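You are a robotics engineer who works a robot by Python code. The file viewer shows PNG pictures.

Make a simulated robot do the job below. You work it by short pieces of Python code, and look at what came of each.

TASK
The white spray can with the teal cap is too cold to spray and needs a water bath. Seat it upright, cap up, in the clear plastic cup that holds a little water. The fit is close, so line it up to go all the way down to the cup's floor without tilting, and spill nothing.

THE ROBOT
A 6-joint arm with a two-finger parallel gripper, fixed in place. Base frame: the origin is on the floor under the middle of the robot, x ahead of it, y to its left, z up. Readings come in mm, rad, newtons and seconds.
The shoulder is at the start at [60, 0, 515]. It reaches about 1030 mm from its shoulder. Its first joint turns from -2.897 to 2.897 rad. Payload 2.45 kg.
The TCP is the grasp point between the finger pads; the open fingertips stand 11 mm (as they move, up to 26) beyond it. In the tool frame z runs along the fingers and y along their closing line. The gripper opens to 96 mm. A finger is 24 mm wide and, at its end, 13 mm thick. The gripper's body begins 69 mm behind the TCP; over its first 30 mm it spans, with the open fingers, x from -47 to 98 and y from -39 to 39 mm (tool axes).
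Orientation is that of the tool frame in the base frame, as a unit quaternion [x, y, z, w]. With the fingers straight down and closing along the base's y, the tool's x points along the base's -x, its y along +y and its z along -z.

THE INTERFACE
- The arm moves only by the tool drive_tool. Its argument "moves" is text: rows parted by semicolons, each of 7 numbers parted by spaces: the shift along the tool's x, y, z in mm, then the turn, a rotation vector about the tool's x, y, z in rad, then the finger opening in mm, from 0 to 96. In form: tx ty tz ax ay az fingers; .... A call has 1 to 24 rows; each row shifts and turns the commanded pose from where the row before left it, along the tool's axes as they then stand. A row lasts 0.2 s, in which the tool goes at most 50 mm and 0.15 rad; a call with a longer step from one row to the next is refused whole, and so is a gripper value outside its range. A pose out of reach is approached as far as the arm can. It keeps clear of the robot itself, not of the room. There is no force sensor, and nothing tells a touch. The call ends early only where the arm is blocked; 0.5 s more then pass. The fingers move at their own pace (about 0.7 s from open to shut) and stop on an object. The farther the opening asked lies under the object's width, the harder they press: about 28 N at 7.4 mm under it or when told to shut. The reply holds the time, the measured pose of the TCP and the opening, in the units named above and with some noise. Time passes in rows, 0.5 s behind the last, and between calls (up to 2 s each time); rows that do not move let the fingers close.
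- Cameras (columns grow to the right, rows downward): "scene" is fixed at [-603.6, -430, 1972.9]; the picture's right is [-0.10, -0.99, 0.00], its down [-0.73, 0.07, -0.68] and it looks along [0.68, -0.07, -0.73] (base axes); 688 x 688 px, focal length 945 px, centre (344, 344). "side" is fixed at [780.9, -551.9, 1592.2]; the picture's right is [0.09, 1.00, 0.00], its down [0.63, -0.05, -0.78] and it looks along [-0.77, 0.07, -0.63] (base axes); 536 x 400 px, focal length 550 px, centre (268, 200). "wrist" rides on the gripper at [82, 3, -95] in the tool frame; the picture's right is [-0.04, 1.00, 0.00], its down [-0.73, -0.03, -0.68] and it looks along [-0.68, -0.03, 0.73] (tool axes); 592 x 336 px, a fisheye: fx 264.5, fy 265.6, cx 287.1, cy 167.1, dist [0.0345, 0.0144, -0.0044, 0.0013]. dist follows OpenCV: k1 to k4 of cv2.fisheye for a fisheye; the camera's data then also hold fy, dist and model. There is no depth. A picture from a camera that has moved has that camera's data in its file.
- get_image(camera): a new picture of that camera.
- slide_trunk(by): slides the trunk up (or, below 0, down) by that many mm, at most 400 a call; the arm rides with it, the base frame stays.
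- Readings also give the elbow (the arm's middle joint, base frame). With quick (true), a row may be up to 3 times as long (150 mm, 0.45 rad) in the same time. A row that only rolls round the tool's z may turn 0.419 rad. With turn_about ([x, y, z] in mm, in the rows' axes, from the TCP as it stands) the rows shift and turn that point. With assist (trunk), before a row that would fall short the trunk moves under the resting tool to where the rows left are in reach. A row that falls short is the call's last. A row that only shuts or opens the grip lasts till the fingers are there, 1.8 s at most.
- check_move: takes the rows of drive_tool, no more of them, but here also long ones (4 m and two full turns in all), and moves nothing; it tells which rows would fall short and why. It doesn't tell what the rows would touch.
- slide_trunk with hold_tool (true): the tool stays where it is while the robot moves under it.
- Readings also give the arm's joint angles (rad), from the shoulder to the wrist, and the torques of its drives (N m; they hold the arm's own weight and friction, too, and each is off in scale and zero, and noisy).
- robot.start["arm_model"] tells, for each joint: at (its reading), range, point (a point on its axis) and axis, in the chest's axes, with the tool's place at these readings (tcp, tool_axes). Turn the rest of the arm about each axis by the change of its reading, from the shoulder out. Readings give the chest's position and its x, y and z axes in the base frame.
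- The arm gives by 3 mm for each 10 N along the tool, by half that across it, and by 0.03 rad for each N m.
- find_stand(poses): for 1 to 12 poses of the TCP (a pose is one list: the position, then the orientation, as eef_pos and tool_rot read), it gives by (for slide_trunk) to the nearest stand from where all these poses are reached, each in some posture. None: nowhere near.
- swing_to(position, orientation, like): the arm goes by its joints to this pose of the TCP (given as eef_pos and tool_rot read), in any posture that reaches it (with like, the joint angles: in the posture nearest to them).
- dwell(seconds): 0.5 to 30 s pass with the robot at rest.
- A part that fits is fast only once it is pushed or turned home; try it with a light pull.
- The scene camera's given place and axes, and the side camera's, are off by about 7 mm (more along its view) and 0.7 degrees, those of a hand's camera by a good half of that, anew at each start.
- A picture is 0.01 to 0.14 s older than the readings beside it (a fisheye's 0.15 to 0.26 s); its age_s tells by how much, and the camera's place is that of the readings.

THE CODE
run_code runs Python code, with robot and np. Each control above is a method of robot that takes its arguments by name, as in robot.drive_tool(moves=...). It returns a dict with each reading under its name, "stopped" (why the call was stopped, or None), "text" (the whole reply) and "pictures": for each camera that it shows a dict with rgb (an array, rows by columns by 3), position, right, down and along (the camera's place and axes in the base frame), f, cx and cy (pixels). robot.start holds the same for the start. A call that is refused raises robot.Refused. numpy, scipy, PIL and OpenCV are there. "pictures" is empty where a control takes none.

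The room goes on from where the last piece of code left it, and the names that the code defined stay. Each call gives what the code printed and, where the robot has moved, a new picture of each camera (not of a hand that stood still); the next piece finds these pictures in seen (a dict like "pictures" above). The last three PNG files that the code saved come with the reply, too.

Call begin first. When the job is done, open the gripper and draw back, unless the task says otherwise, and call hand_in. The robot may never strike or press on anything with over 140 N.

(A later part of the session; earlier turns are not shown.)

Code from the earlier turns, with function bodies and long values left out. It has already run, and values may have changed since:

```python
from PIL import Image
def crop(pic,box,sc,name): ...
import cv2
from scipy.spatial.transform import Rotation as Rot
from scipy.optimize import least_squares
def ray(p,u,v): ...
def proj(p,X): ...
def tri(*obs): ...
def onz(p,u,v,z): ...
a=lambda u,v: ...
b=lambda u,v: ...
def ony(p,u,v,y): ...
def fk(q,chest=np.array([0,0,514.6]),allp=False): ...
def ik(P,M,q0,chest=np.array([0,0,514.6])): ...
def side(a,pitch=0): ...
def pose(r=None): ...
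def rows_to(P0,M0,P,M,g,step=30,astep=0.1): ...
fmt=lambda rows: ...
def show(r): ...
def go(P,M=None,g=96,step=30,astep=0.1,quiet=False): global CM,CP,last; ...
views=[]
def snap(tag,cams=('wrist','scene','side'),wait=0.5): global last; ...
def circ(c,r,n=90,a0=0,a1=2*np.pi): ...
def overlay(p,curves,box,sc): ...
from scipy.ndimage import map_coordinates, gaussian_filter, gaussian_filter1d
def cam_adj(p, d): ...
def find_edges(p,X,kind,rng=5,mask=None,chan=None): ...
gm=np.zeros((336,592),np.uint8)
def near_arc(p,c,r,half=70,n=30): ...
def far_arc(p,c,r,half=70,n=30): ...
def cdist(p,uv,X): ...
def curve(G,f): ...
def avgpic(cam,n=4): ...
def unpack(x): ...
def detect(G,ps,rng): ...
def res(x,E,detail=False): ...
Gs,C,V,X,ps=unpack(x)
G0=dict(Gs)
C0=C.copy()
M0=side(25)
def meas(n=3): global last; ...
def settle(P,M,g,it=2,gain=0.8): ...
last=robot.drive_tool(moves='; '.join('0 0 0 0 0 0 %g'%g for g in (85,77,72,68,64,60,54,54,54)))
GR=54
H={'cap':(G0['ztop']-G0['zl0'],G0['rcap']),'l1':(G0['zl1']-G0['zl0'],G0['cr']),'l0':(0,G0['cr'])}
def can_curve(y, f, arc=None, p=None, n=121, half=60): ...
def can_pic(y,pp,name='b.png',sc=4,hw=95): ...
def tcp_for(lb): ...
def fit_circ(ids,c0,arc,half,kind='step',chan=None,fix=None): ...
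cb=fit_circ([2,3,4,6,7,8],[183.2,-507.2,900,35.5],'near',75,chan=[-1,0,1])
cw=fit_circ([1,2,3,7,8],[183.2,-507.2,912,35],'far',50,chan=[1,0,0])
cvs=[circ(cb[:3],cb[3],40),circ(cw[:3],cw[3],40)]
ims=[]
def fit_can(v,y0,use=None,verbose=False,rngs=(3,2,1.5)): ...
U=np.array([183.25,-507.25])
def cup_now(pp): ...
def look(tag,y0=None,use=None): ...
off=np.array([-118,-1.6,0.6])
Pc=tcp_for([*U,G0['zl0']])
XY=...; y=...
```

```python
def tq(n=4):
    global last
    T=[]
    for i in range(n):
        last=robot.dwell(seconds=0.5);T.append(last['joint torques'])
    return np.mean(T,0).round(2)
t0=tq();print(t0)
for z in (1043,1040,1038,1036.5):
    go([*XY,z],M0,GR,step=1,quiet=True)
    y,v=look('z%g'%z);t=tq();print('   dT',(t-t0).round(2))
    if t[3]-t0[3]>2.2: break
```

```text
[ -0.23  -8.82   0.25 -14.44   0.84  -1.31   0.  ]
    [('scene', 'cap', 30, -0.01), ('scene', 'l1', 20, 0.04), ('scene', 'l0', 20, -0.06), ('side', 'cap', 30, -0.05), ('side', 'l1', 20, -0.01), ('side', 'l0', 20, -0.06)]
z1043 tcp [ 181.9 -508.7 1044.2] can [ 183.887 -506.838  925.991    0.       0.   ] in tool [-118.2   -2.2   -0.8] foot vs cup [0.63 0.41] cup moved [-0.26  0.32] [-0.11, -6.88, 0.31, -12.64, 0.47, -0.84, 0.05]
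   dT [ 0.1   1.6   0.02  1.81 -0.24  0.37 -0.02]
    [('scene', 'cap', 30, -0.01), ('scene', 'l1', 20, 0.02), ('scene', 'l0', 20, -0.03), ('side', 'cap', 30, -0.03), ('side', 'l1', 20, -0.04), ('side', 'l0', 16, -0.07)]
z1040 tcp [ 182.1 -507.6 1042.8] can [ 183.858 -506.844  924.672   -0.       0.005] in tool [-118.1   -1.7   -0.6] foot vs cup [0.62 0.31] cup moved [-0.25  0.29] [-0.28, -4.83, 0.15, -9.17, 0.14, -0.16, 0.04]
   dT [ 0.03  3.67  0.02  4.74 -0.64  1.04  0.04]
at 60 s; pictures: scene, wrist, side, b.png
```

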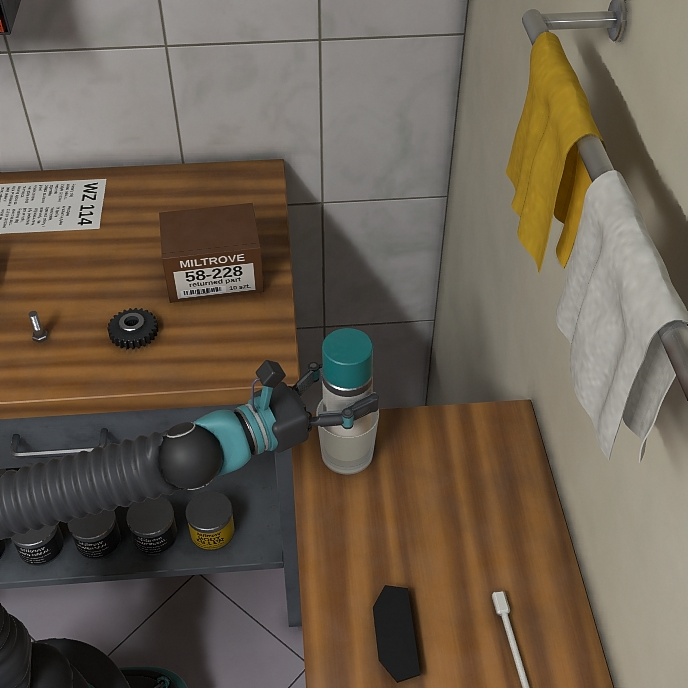

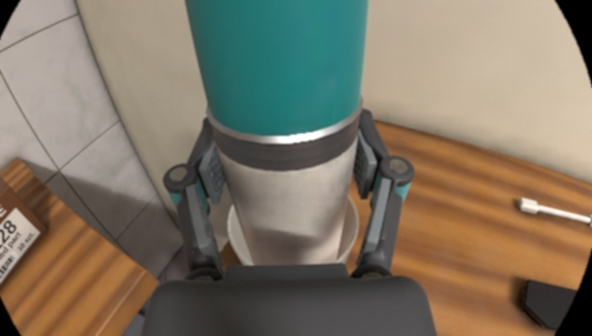

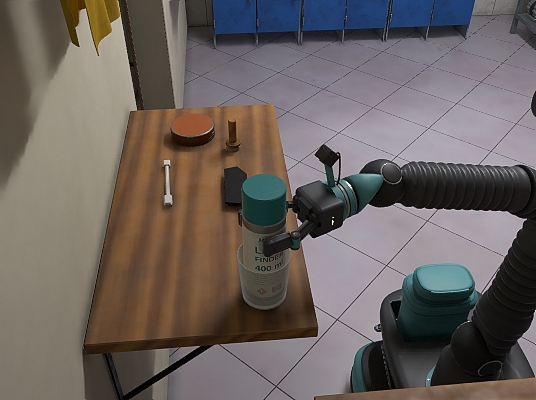

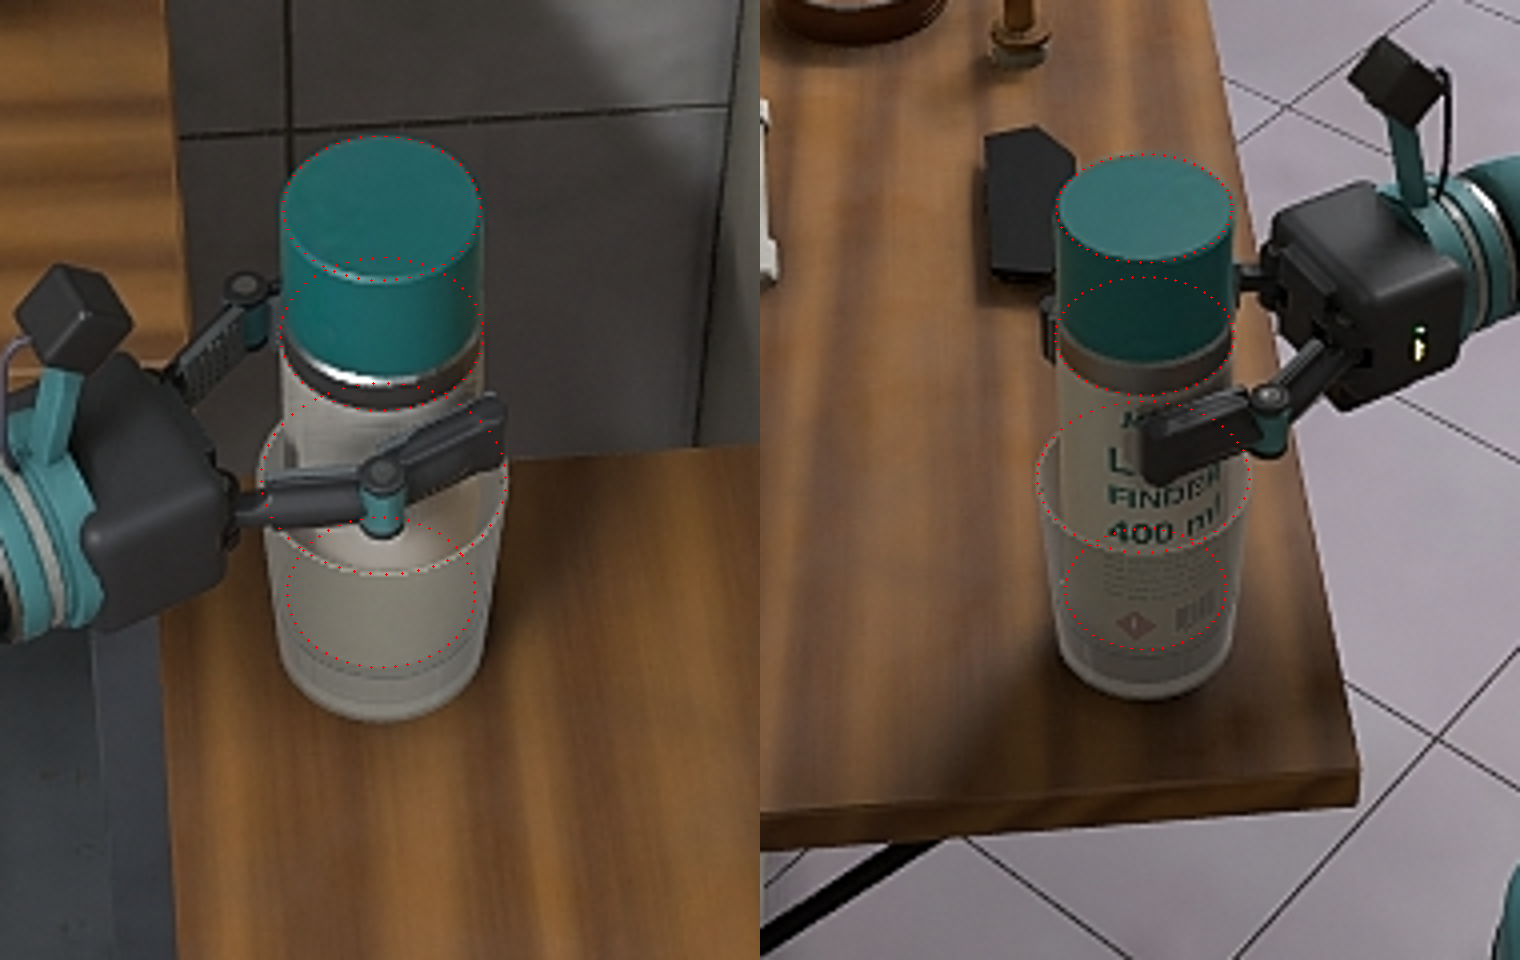

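```python
Sa=cam_adj(avgpic('scene',8),C0[1]);Da=cam_adj(avgpic('side',8),C0[2])
def zoom(p,ctr,hw,hh,sc,curves=(),enh=True):
    u,w=proj(p,ctr)[0].astype(int);q=dict(p)
    if enh:
        a_=p['rgb'].astype(float);r_=a_[w-hh:w+hh,u-hw:u+hw];lo,hi=np.percentile(r_,[2,99]);q['rgb']=np.clip((a_-lo)/(hi-lo)*255,0,255).astype(np.uint8)
    return overlay(q,list(curves),(u-hw,w-hh,u+hw,w+hh),sc)
ctr=[183,-507,905]
Image.fromarray(np.vstack([np.hstack([zoom(p,ctr,36,32,11) for p in pr]) for pr in((ps[7],Sa),(ps[8],Da))])).save('a.png')
# near-side vertical profiles against height
import matplotlib;matplotlib.use('Agg');import matplotlib.pyplot as plt
fig,ax=plt.subplots(2,1,figsize=(12,9))
dv=[v for v in views if v['tag']=='d'][0]
for a_,lst in zip(ax,([('empty',ps[7]),('d',cam_adj(dv['scene'],C0[1])),('now',Sa)],[('empty',ps[8]),('d',cam_adj(dv['side'],C0[2])),('now',Da)])):
    for nm,p in lst:
        zs=np.arange(885,950,.25);im=p['rgb'].astype(float).mean(2)
        pr=[map_coordinates(im,proj(p,near_arc(p,[*U,z],35,30,25))[:,::-1].T,order=1).mean() for z in zs]
        a_.plot(zs,pr,label=nm)
    a_.legend();a_.grid();a_.set_xticks(np.arange(885,951,5))
plt.savefig('b.png')
```

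```text
Traceback (most recent call last):
  File "code22", line 11, in <module>
    import matplotlib;matplotlib.use('Agg');import matplotlib.pyplot as plt
    ^^^^^^^^^^^^^^^^^
ModuleNotFoundError: No module named 'matplotlib'
at 60 s; pictures: a.png
```

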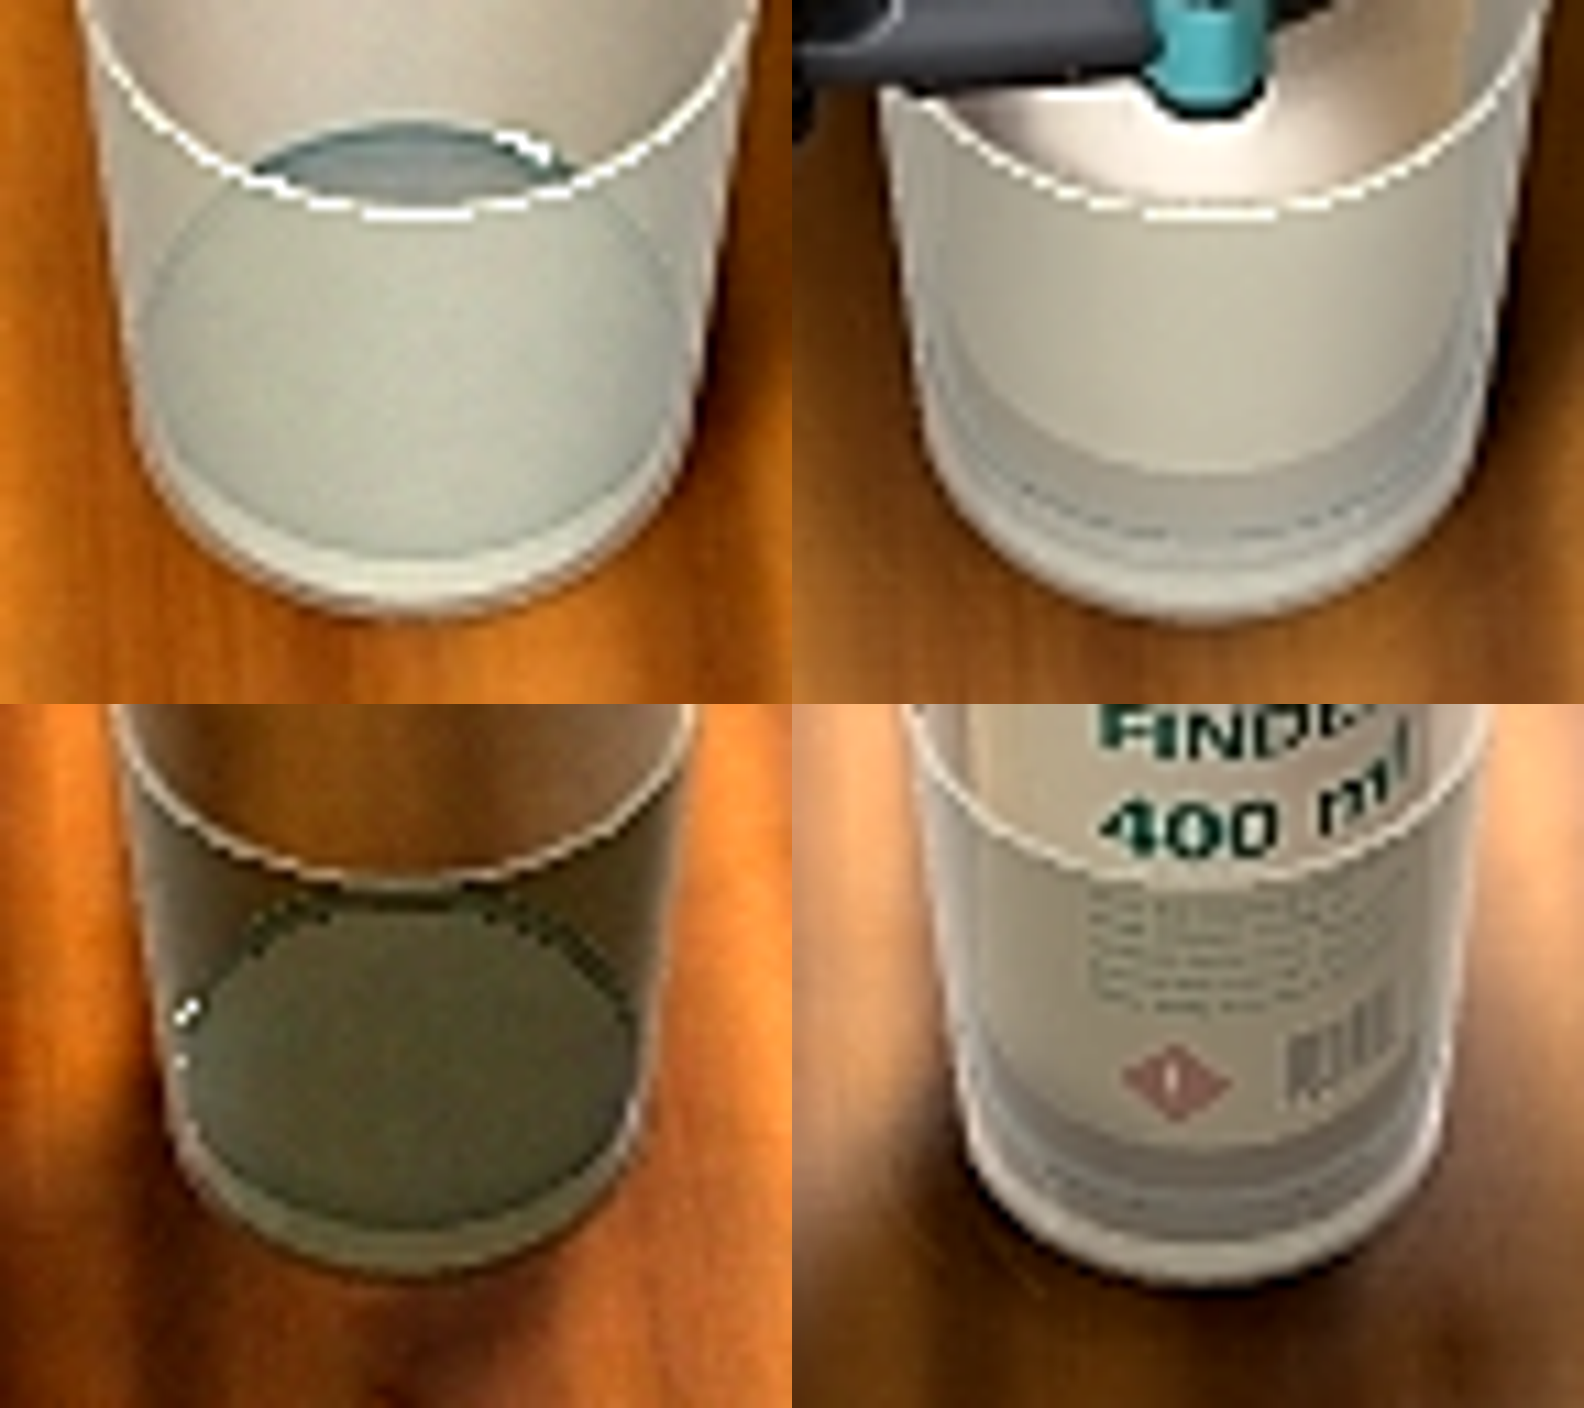

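```python
def rim3(pp):
    c=np.r_[U,G0['uz']]
    for rng in(2.5,1.5):
        E=[(k_,find_edges(pp[k_],near_arc(pp[k_],c,G0['ur'],70,50),'ridge',rng)) for k_ in('scene','side')]
        f=lambda c:np.concatenate([cdist(pp[k_],uv,circ(c,G0['ur'],121)) for k_,uv in E if len(uv)])
        c=least_squares(f,c,loss='cauchy',f_scale=.3).x
    return c
def PP(v): return {'scene':cam_adj(v['scene'],C0[1]),'side':cam_adj(v['side'],C0[2]),'wrist':cam_adj(v['wrist'],C0[0])}
for v in views[7:]: print(v['tag'],rim3(PP(v)).round(2))
print('avg now',rim3({'scene':Sa,'side':Da}).round(2))
def plot(series,xs,name,W_=1300,H_=420):
    out=[]
    for ser in series:
        im=np.full((H_,W_,3),255,np.uint8);lo=min(min(s_) for _,s_ in ser);hi=max(max(s_) for _,s_ in ser)
        X_=lambda x:int((x-xs[0])/(xs[-1]-xs[0])*(W_-1))
        for x_ in range(int(xs[0]),int(xs[-1])+1):
            cv2.line(im,(X_(x_),0),(X_(x_),H_),(170,)*3 if x_%5==0 else (235,)*3,1)
            if x_%5==0: cv2.putText(im,str(x_),(X_(x_)+2,H_-5),0,.5,(0,0,0))
        for j,(nm,s_) in enumerate(ser):
            col=[(255,0,0),(0,150,0),(0,0,255),(200,0,200),(0,0,0)][j]
            cv2.polylines(im,[np.array([[X_(a_),int(H_-25-(b_-lo)/(hi-lo)*(H_-35))] for a_,b_ in zip(xs,s_)],np.int32)],False,col,2);cv2.putText(im,nm,(10,20+20*j),0,.6,col,2)
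        out.append(im)
    Image.fromarray(np.vstack(out)).save(name)
zs=np.arange(885,945.1,.25)
def prof(p,c,r,zs=zs,half=30):
    im=p['rgb'].astype(float).mean(2)
    return np.array([map_coordinates(im,proj(p,near_arc(p,[*c,z],r,half,31))[:,::-1].T,order=3).mean() for z in zs])
dv=PP([v for v in views if v['tag']=='d'][0]);cvw=PP([v for v in views if v['tag']=='c'][0]);z43=PP([v for v in views if v['tag']=='z1043'][0])
plot([[(n_,prof(p,U,35)) for n_,p in (('empty',cvw[k_]),('d',dv[k_]),('z43',z43[k_]),('now',nw))] for k_,nw in(('scene',Sa),('side',Da))]+[[('w%d'%i,prof(ps[i],U,35)) for i in (3,4,6)]],zs,'b.png')
cf=fit_circ([1,2,3,8],[183.2,-507.2,901.5,34.5],'far',60,chan=[0,1,0])
```

```text
pre [ 183.3  -507.32  988.54]
at [ 183.32 -507.33  988.51]
grip [ 183.32 -507.33  988.5 ]
lift [ 183.34 -507.32  988.48]
over [ 183.22 -507.34  988.65]
a [ 183.22 -507.33  988.64]
b [ 183.4  -507.32  988.48]
c [ 183.18 -507.22  988.64]
d [ 183.24 -507.1   988.48]
z1043 [ 183.   -506.93  988.73]
z1040 [ 182.98 -506.99  988.77]
avg now [ 182.95 -506.95  988.8 ]
[ 186.9 -508.1  909.6   31.4] 0.23
at 60 s; pictures: b.png
```

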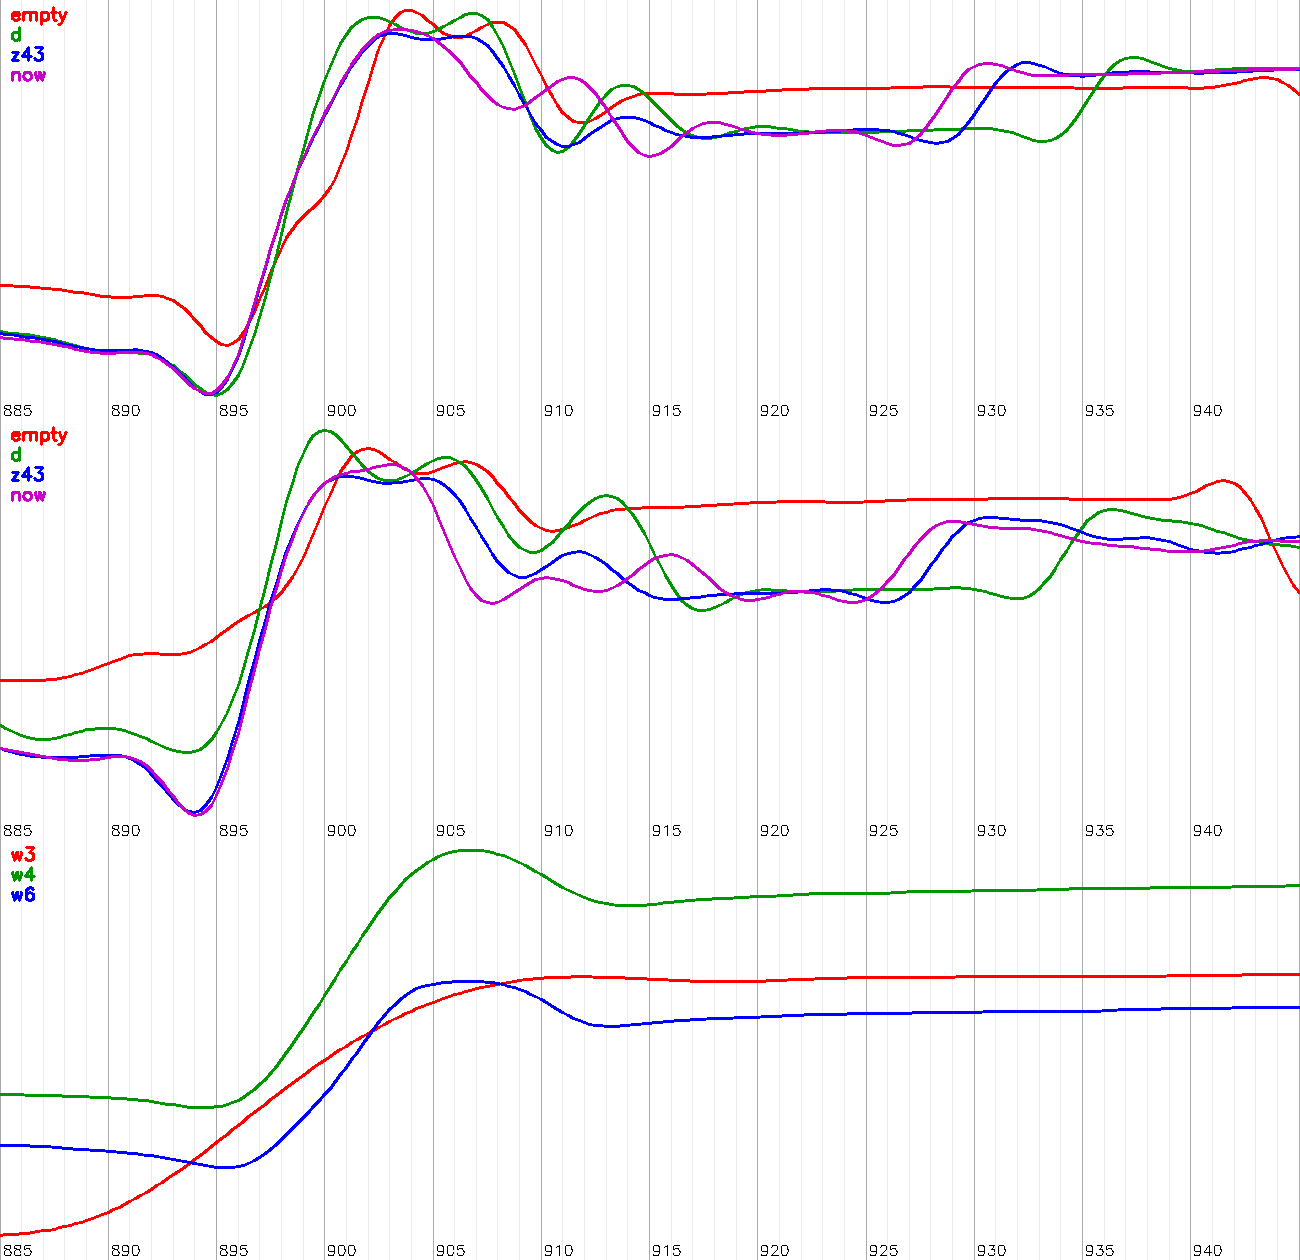

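```python
y,v=look('w0');print('   dT',(tq()-t0).round(2))
last=robot.dwell(seconds=10)
y,v=look('w1');print('   dT',(tq()-t0).round(2))
for z in (1044,1047):
    go([*XY,z],M0,GR,step=1,quiet=True)
    y,v=look('up%g'%z);print('   dT',(tq()-t0).round(2),rim3(PP(v)).round(2))
```

```text
[('scene', 'cap', 30, -0.01), ('scene', 'l1', 20, 0.0), ('scene', 'l0', 20, -0.04), ('side', 'cap', 30, -0.06), ('side', 'l1', 20, 0.0), ('side', 'l0', 19, -0.07)]
w0 tcp [ 182.1 -507.8 1041.1] can [ 183.793 -506.871  924.257   -0.       0.005] in tool [-116.8   -1.7   -0.6] foot vs cup [0.54 0.3 ] cup moved [-0.29  0.34] [-0.19, -5.39, 0.27, -10.11, 0.26, -0.37, 0.02]
   dT [ 0.01  3.3   0.03  4.18 -0.58  0.93  0.03]
    [('scene', 'cap', 30, 0.01), ('scene', 'l1', 20, 0.09), ('scene', 'l0', 20, -0.36), ('side', 'cap', 30, -0.06), ('side', 'l1', 20, 0.02), ('side', 'l0', 16, -0.14)]
w1 tcp [ 182.1 -507.8 1040.7] can [ 186.355 -506.763  923.944   -0.016    0.003] in tool [-116.8   -4.     0.7] foot vs cup [3.39 0.43] cup moved [-0.32  0.47] [-0.05, -5.79, 0.2, -10.34, 0.36, -0.46, -0.01]
   dT [ 0.    3.32 -0.01  4.44 -0.53  0.97 -0.02]
    [('scene', 'cap', 30, 0.06), ('scene', 'l1', 20, 0.04), ('scene', 'l0', 20, 0.04), ('side', 'cap', 30, -0.05), ('side', 'l1', 20, -0.05), ('side', 'l0', 19, -0.02)]
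up1044 tcp [ 182.7 -508.  1043.6] can [ 186.216 -505.407  925.723   -0.013   -0.005] in tool [-117.9   -3.9   -0.8] foot vs cup [3.2  1.93] cup moved [1.11 0.48] [-0.27, -9.17, 0.21, -14.84, 0.91, -1.39, -0.01]
   dT [-0.01 -0.33 -0.06 -0.53  0.05 -0.04  0.  ] [ 183.2  -506.64  990.49]
    [('scene', 'cap', 30, 0.02), ('scene', 'l1', 20, -0.03), ('scene', 'l0', 19, 0.11), ('side', 'cap', 30, -0.02), ('side', 'l1', 20, -0.05), ('side', 'l0', 16, 0.58)]
up1047 tcp [ 182.6 -507.4 1046.3] can [ 184.994 -503.427  928.394   -0.004   -0.013] in tool [-117.9   -3.3   -2.5] foot vs cup [1.81 4.05] cup moved [-3.44  1.64] [-0.16, -9.04, 0.3, -15.12, 0.95, -1.41, -0.01]
   dT [ 0.01 -0.33 -0.05 -0.52  0.06 -0.07  0.01] [ 183.33 -506.2   992.77]
at 82 s; pictures: scene, wrist, side, b.png
```

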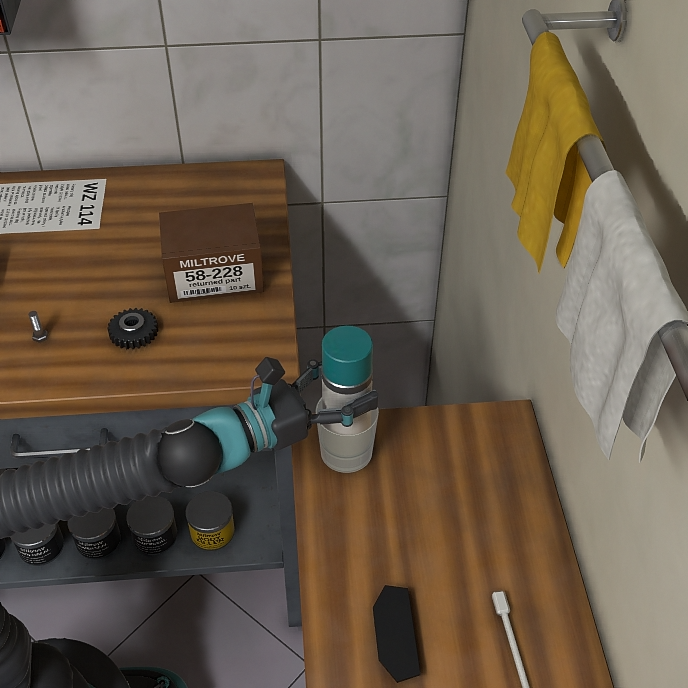

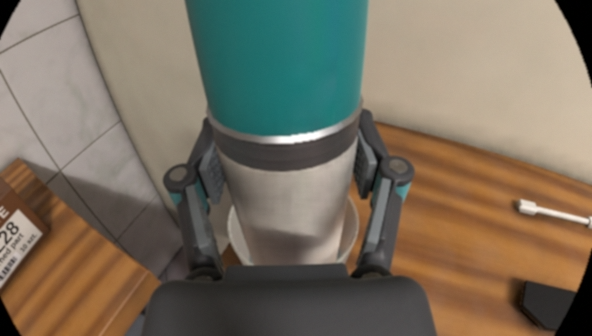

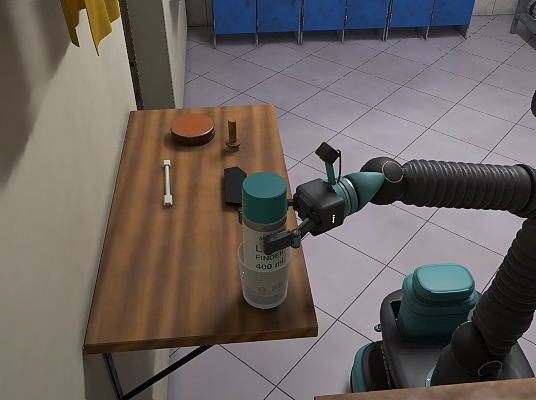

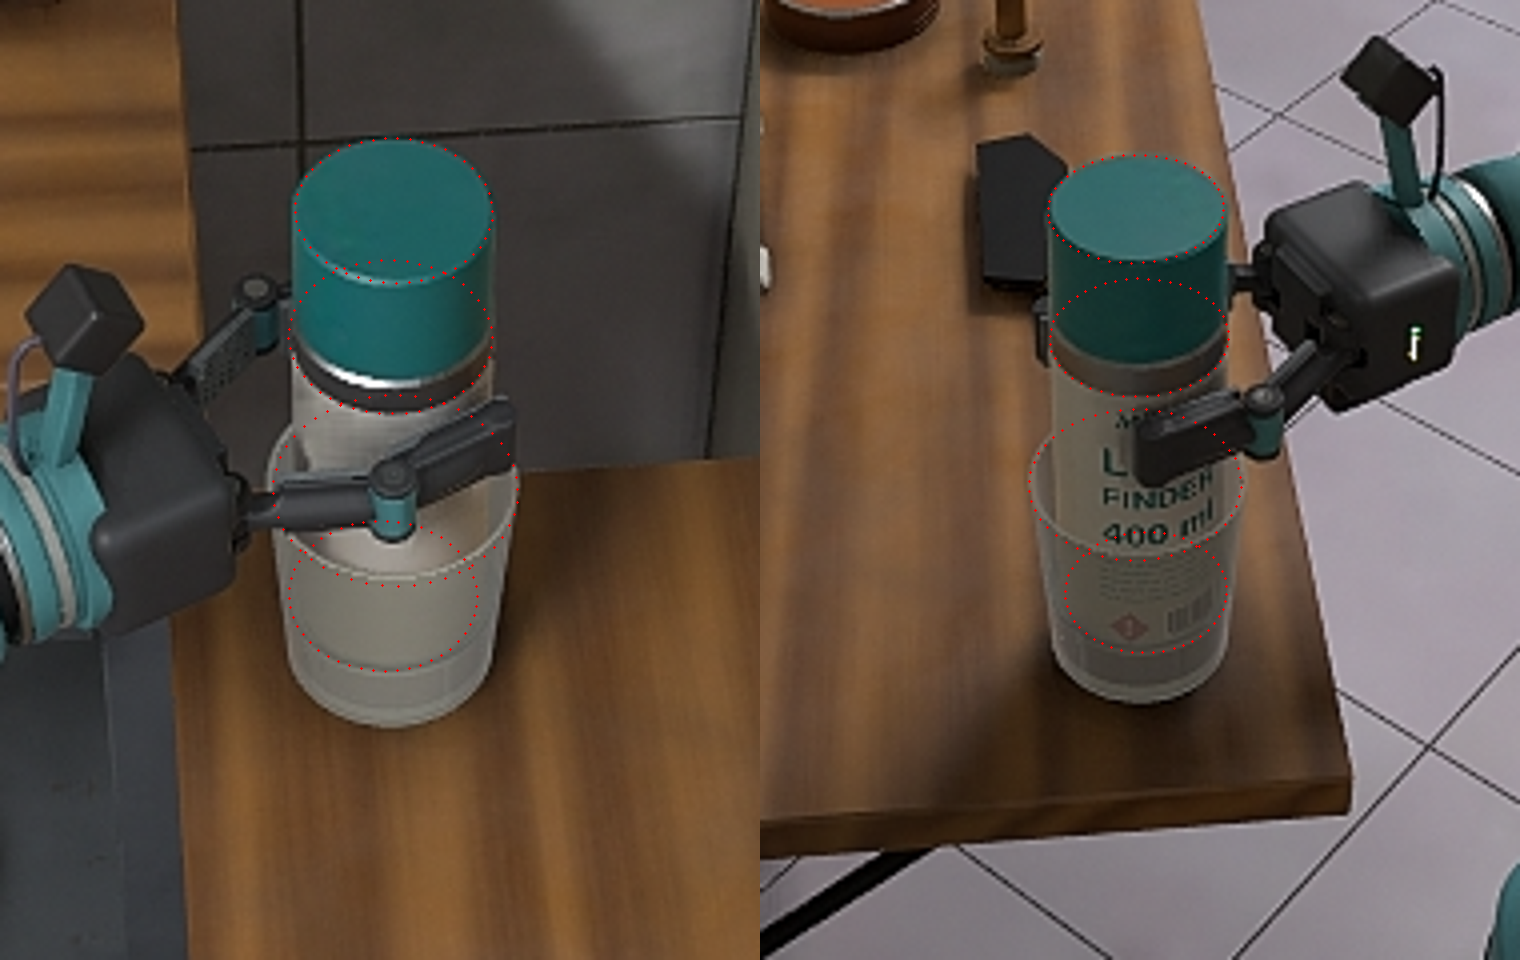

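```python
USE=[('scene','cap'),('scene','l1'),('side','cap'),('side','l1')]
def state(tag):
    v=snap(tag);y,pp=fit_can(v,np.r_[v['P']+v['M']@off,0,0],USE);t=tq(3)-t0;r=rim3(pp)
    top=y[:3]+np.array([y[3],y[4],1])*H['cap'][0]
    print(tag,'tcp',v['P'].round(1),'top',top.round(2),'above shelf level %.2f'%(y[2]-G0['zl0']),'rim',r.round(2),'F~%.1f'%(t[3]/0.6),t.round(2),last['gripper_width'],'tilt',Rot.from_matrix(v['M']@M0.T).as_rotvec().round(3))
    return y,pp,t[3]/0.6
for z in (1042,1039,1037,1035):
    go([*XY,z],M0,GR,step=0.7,quiet=True)
    y,pp,F=state('p%g'%z)
    if F>17: break
can_pic(y,pp)
```

```text
p1042 tcp [ 182.6 -507.9 1043.6] top [ 184.3  -505.84 1120.95] above shelf level 7.68 rim [ 183.09 -506.68  988.77] F~3.2 [-0.11  1.69 -0.02  1.95 -0.25  0.54  0.07] 63.9 tilt [-0.    -0.003 -0.002]
p1039 tcp [ 181.7 -507.9 1042.4] top [ 183.18 -505.47 1120.02] above shelf level 6.75 rim [ 183.05 -506.71  988.79] F~9.8 [ 0.4   4.82 -0.02  5.88 -0.92  1.06 -0.06] 63.9 tilt [-0.001 -0.007 -0.004]
p1037 tcp [ 181.2 -505.8 1040.8] top [ 182.3  -504.83 1119.27] above shelf level 6.00 rim [ 182.94 -506.7   988.81] F~14.2 [ 0.57  6.77 -0.09  8.5  -1.34  1.48 -0.07] 63.9 tilt [-0.004 -0.009 -0.005]
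p1035 tcp [ 181.  -506.2 1040.6] top [ 183.22 -504.57 1118.46] above shelf level 5.19 rim [ 182.88 -506.64  988.84] F~15.4 [-0.01  7.29 -0.08  9.25 -1.18  1.83  0.03] 63.9 tilt [-0.007 -0.006 -0.003]
at 95 s; pictures: scene, wrist, side, b.png
```

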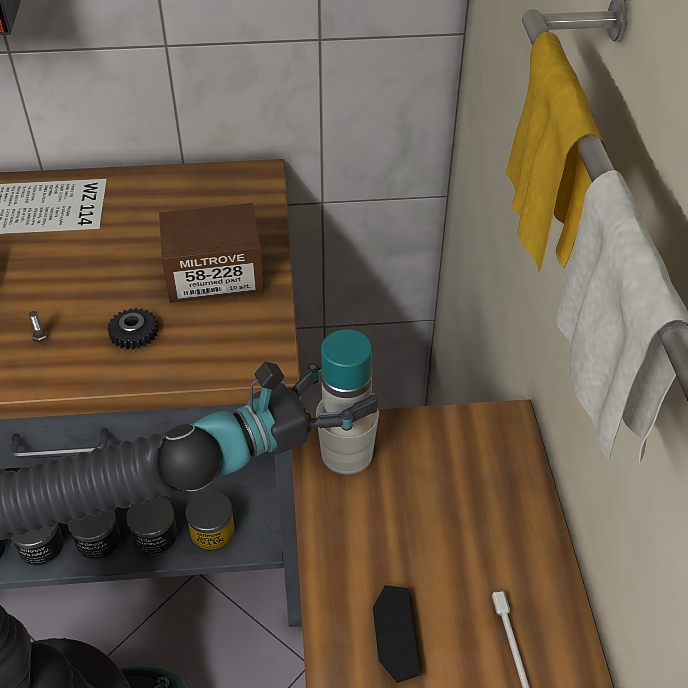

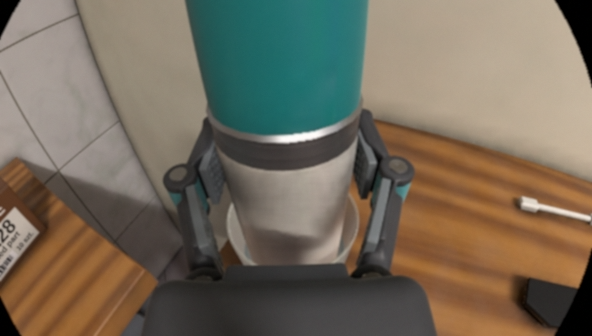

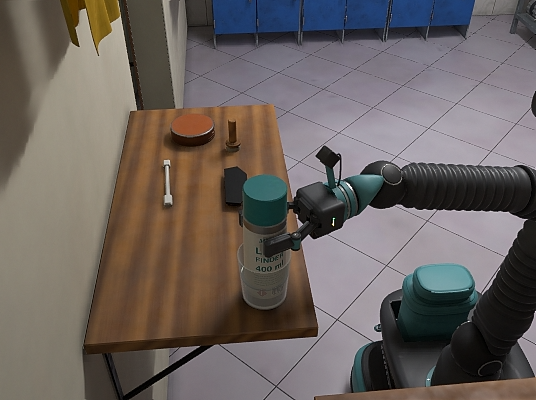

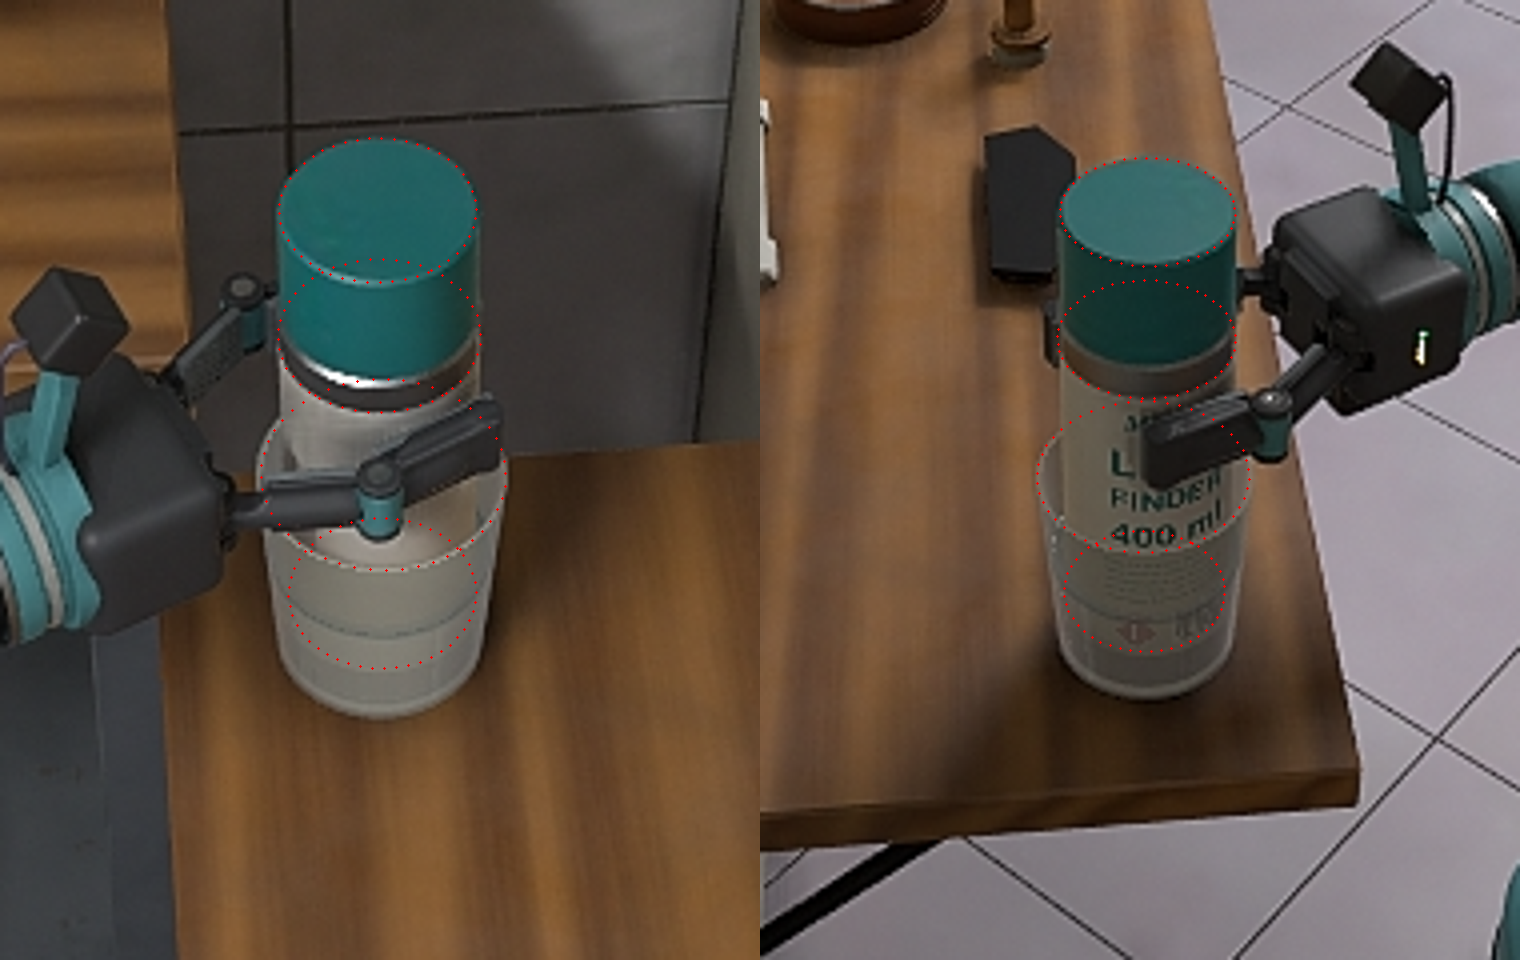

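```python
XY2=XY+[0.4,-1.0]
for z in (1033,1031,1029):
    go([*XY2,z],M0,GR,step=0.7,quiet=True)
    y,pp,F=state('p%g'%z)
    if F>25: break
can_pic(y,pp)
```

```text
p1033 tcp [ 182.3 -506.4 1039.5] top [ 182.71 -504.87 1118.34] above shelf level 5.07 rim [ 182.87 -506.73  988.81] F~20.6 [ 0.31 10.68 -0.03 12.38 -1.7   2.18 -0.01] 63.9 tilt [-0.006 -0.006 -0.008]
p1031 tcp [ 182.2 -506.4 1039.2] top [ 182.56 -504.7  1118.12] above shelf level 4.85 rim [ 182.88 -506.72  988.8 ] F~22.7 [ 0.08 10.97  0.03 13.59 -1.8   2.52  0.01] 63.9 tilt [-0.008 -0.007 -0.004]
p1029 tcp [ 181.1 -506.4 1038.9] top [ 183.19 -504.93 1117.93] above shelf level 4.66 rim [ 182.89 -506.61  988.8 ] F~25.5 [-0.3  12.02 -0.02 15.28 -1.96  3.18  0.1 ] 63.9 tilt [-0.013 -0.005 -0.007]
at 103 s; pictures: scene, wrist, side, b.png
```

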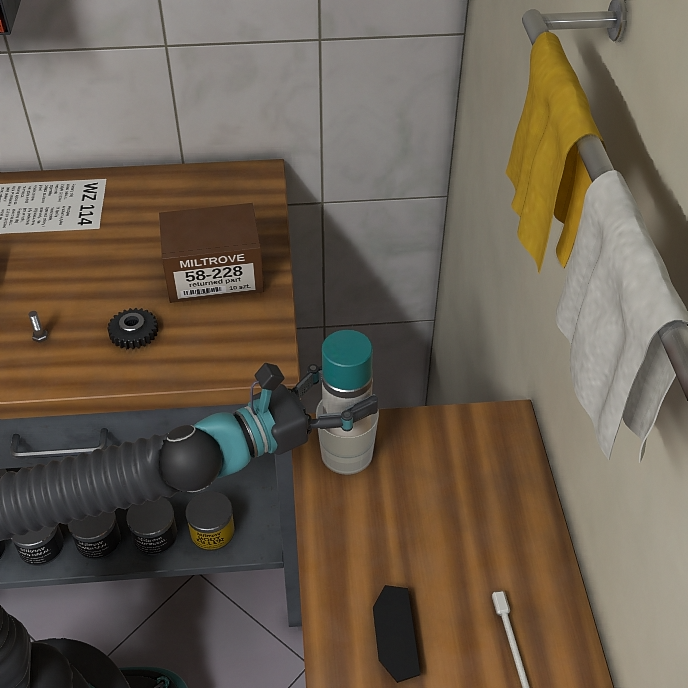

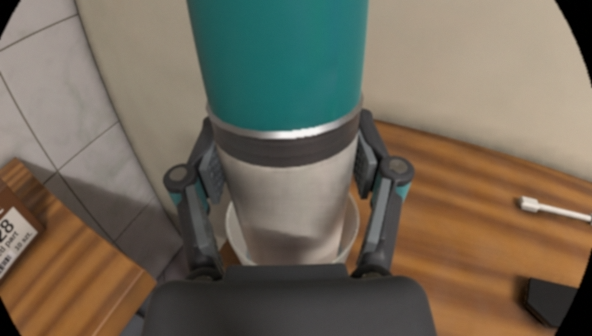

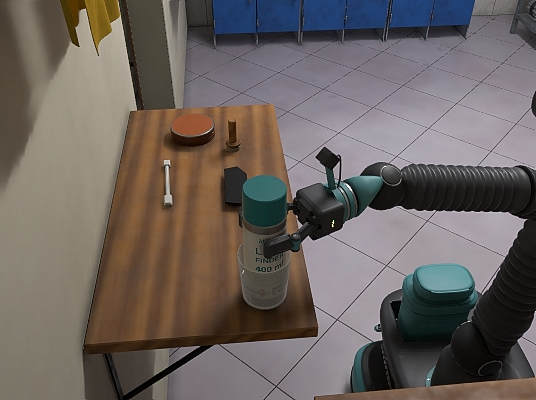

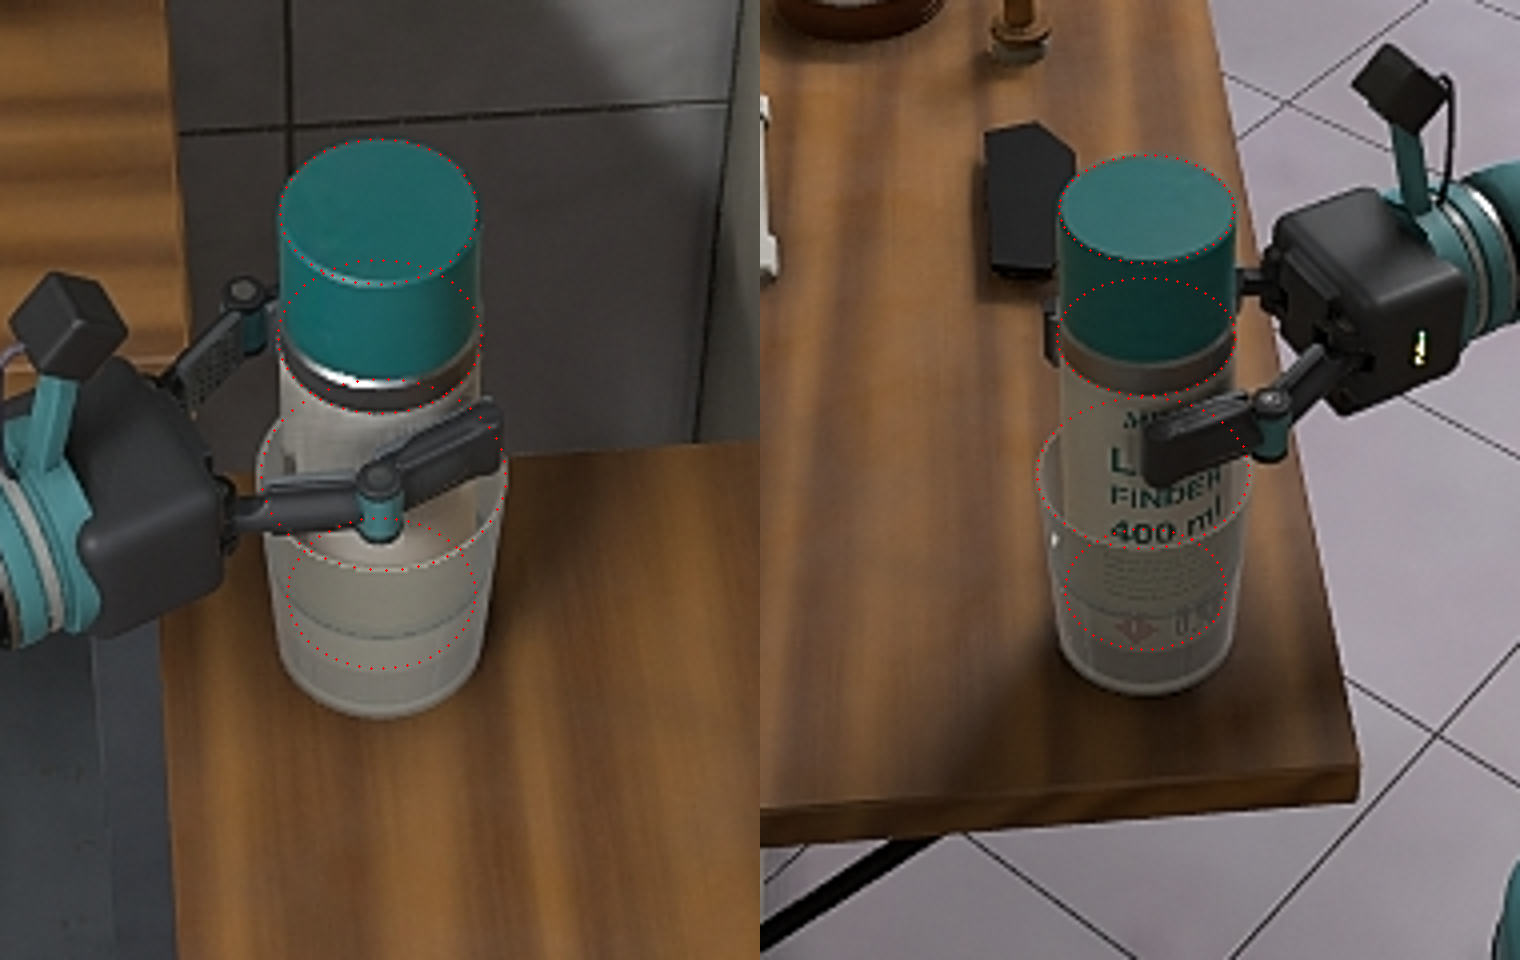

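```python
last=robot.dwell(seconds=6)
y,pp,F=state('hold')
zs2=np.arange(915,960.1,.25)
for v in views:
    if v['tag'] in('w1','p1042','p1039','p1037','p1035','p1033','p1031','p1029','hold'):
        pp_=PP(v);o=[]
        for k_ in('scene','side'):
            pr=prof(pp_[k_],U,37,zs2,25);g=gaussian_filter1d(pr,4,order=2);g[:8]=0;g[-8:]=0;o.append(zs2[g.argmax()])
        print(v['tag'],o)
Sa=cam_adj(avgpic('scene',6),C0[1]);Da=cam_adj(avgpic('side',6),C0[2])
Image.fromarray(np.vstack([np.hstack([zoom(p,ctr,36,32,11) for p in pr]) for pr in((ps[7],Sa),(ps[8],Da))])).save('a.png')
```

```text
hold tcp [ 181.5 -507.9 1038.8] top [ 183.37 -505.58 1117.73] above shelf level 4.46 rim [ 182.91 -506.2   988.76] F~25.3 [-0.18 11.42 -0.07 15.19 -1.9   3.03  0.07] 63.9 tilt [-0.011 -0.007 -0.007]
w1 [np.float64(937.0), np.float64(935.5)]
p1042 [np.float64(932.25), np.float64(931.0)]
p1039 [np.float64(934.0), np.float64(932.25)]
p1037 [np.float64(928.0), np.float64(958.0)]
p1035 [np.float64(947.0), np.float64(945.25)]
p1033 [np.float64(946.0), np.float64(945.25)]
p1031 [np.float64(946.0), np.float64(945.25)]
p1029 [np.float64(946.0), np.float64(945.25)]
hold [np.float64(937.5), np.float64(956.5)]
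at 111 s; pictures: scene, wrist, side, a.png
```

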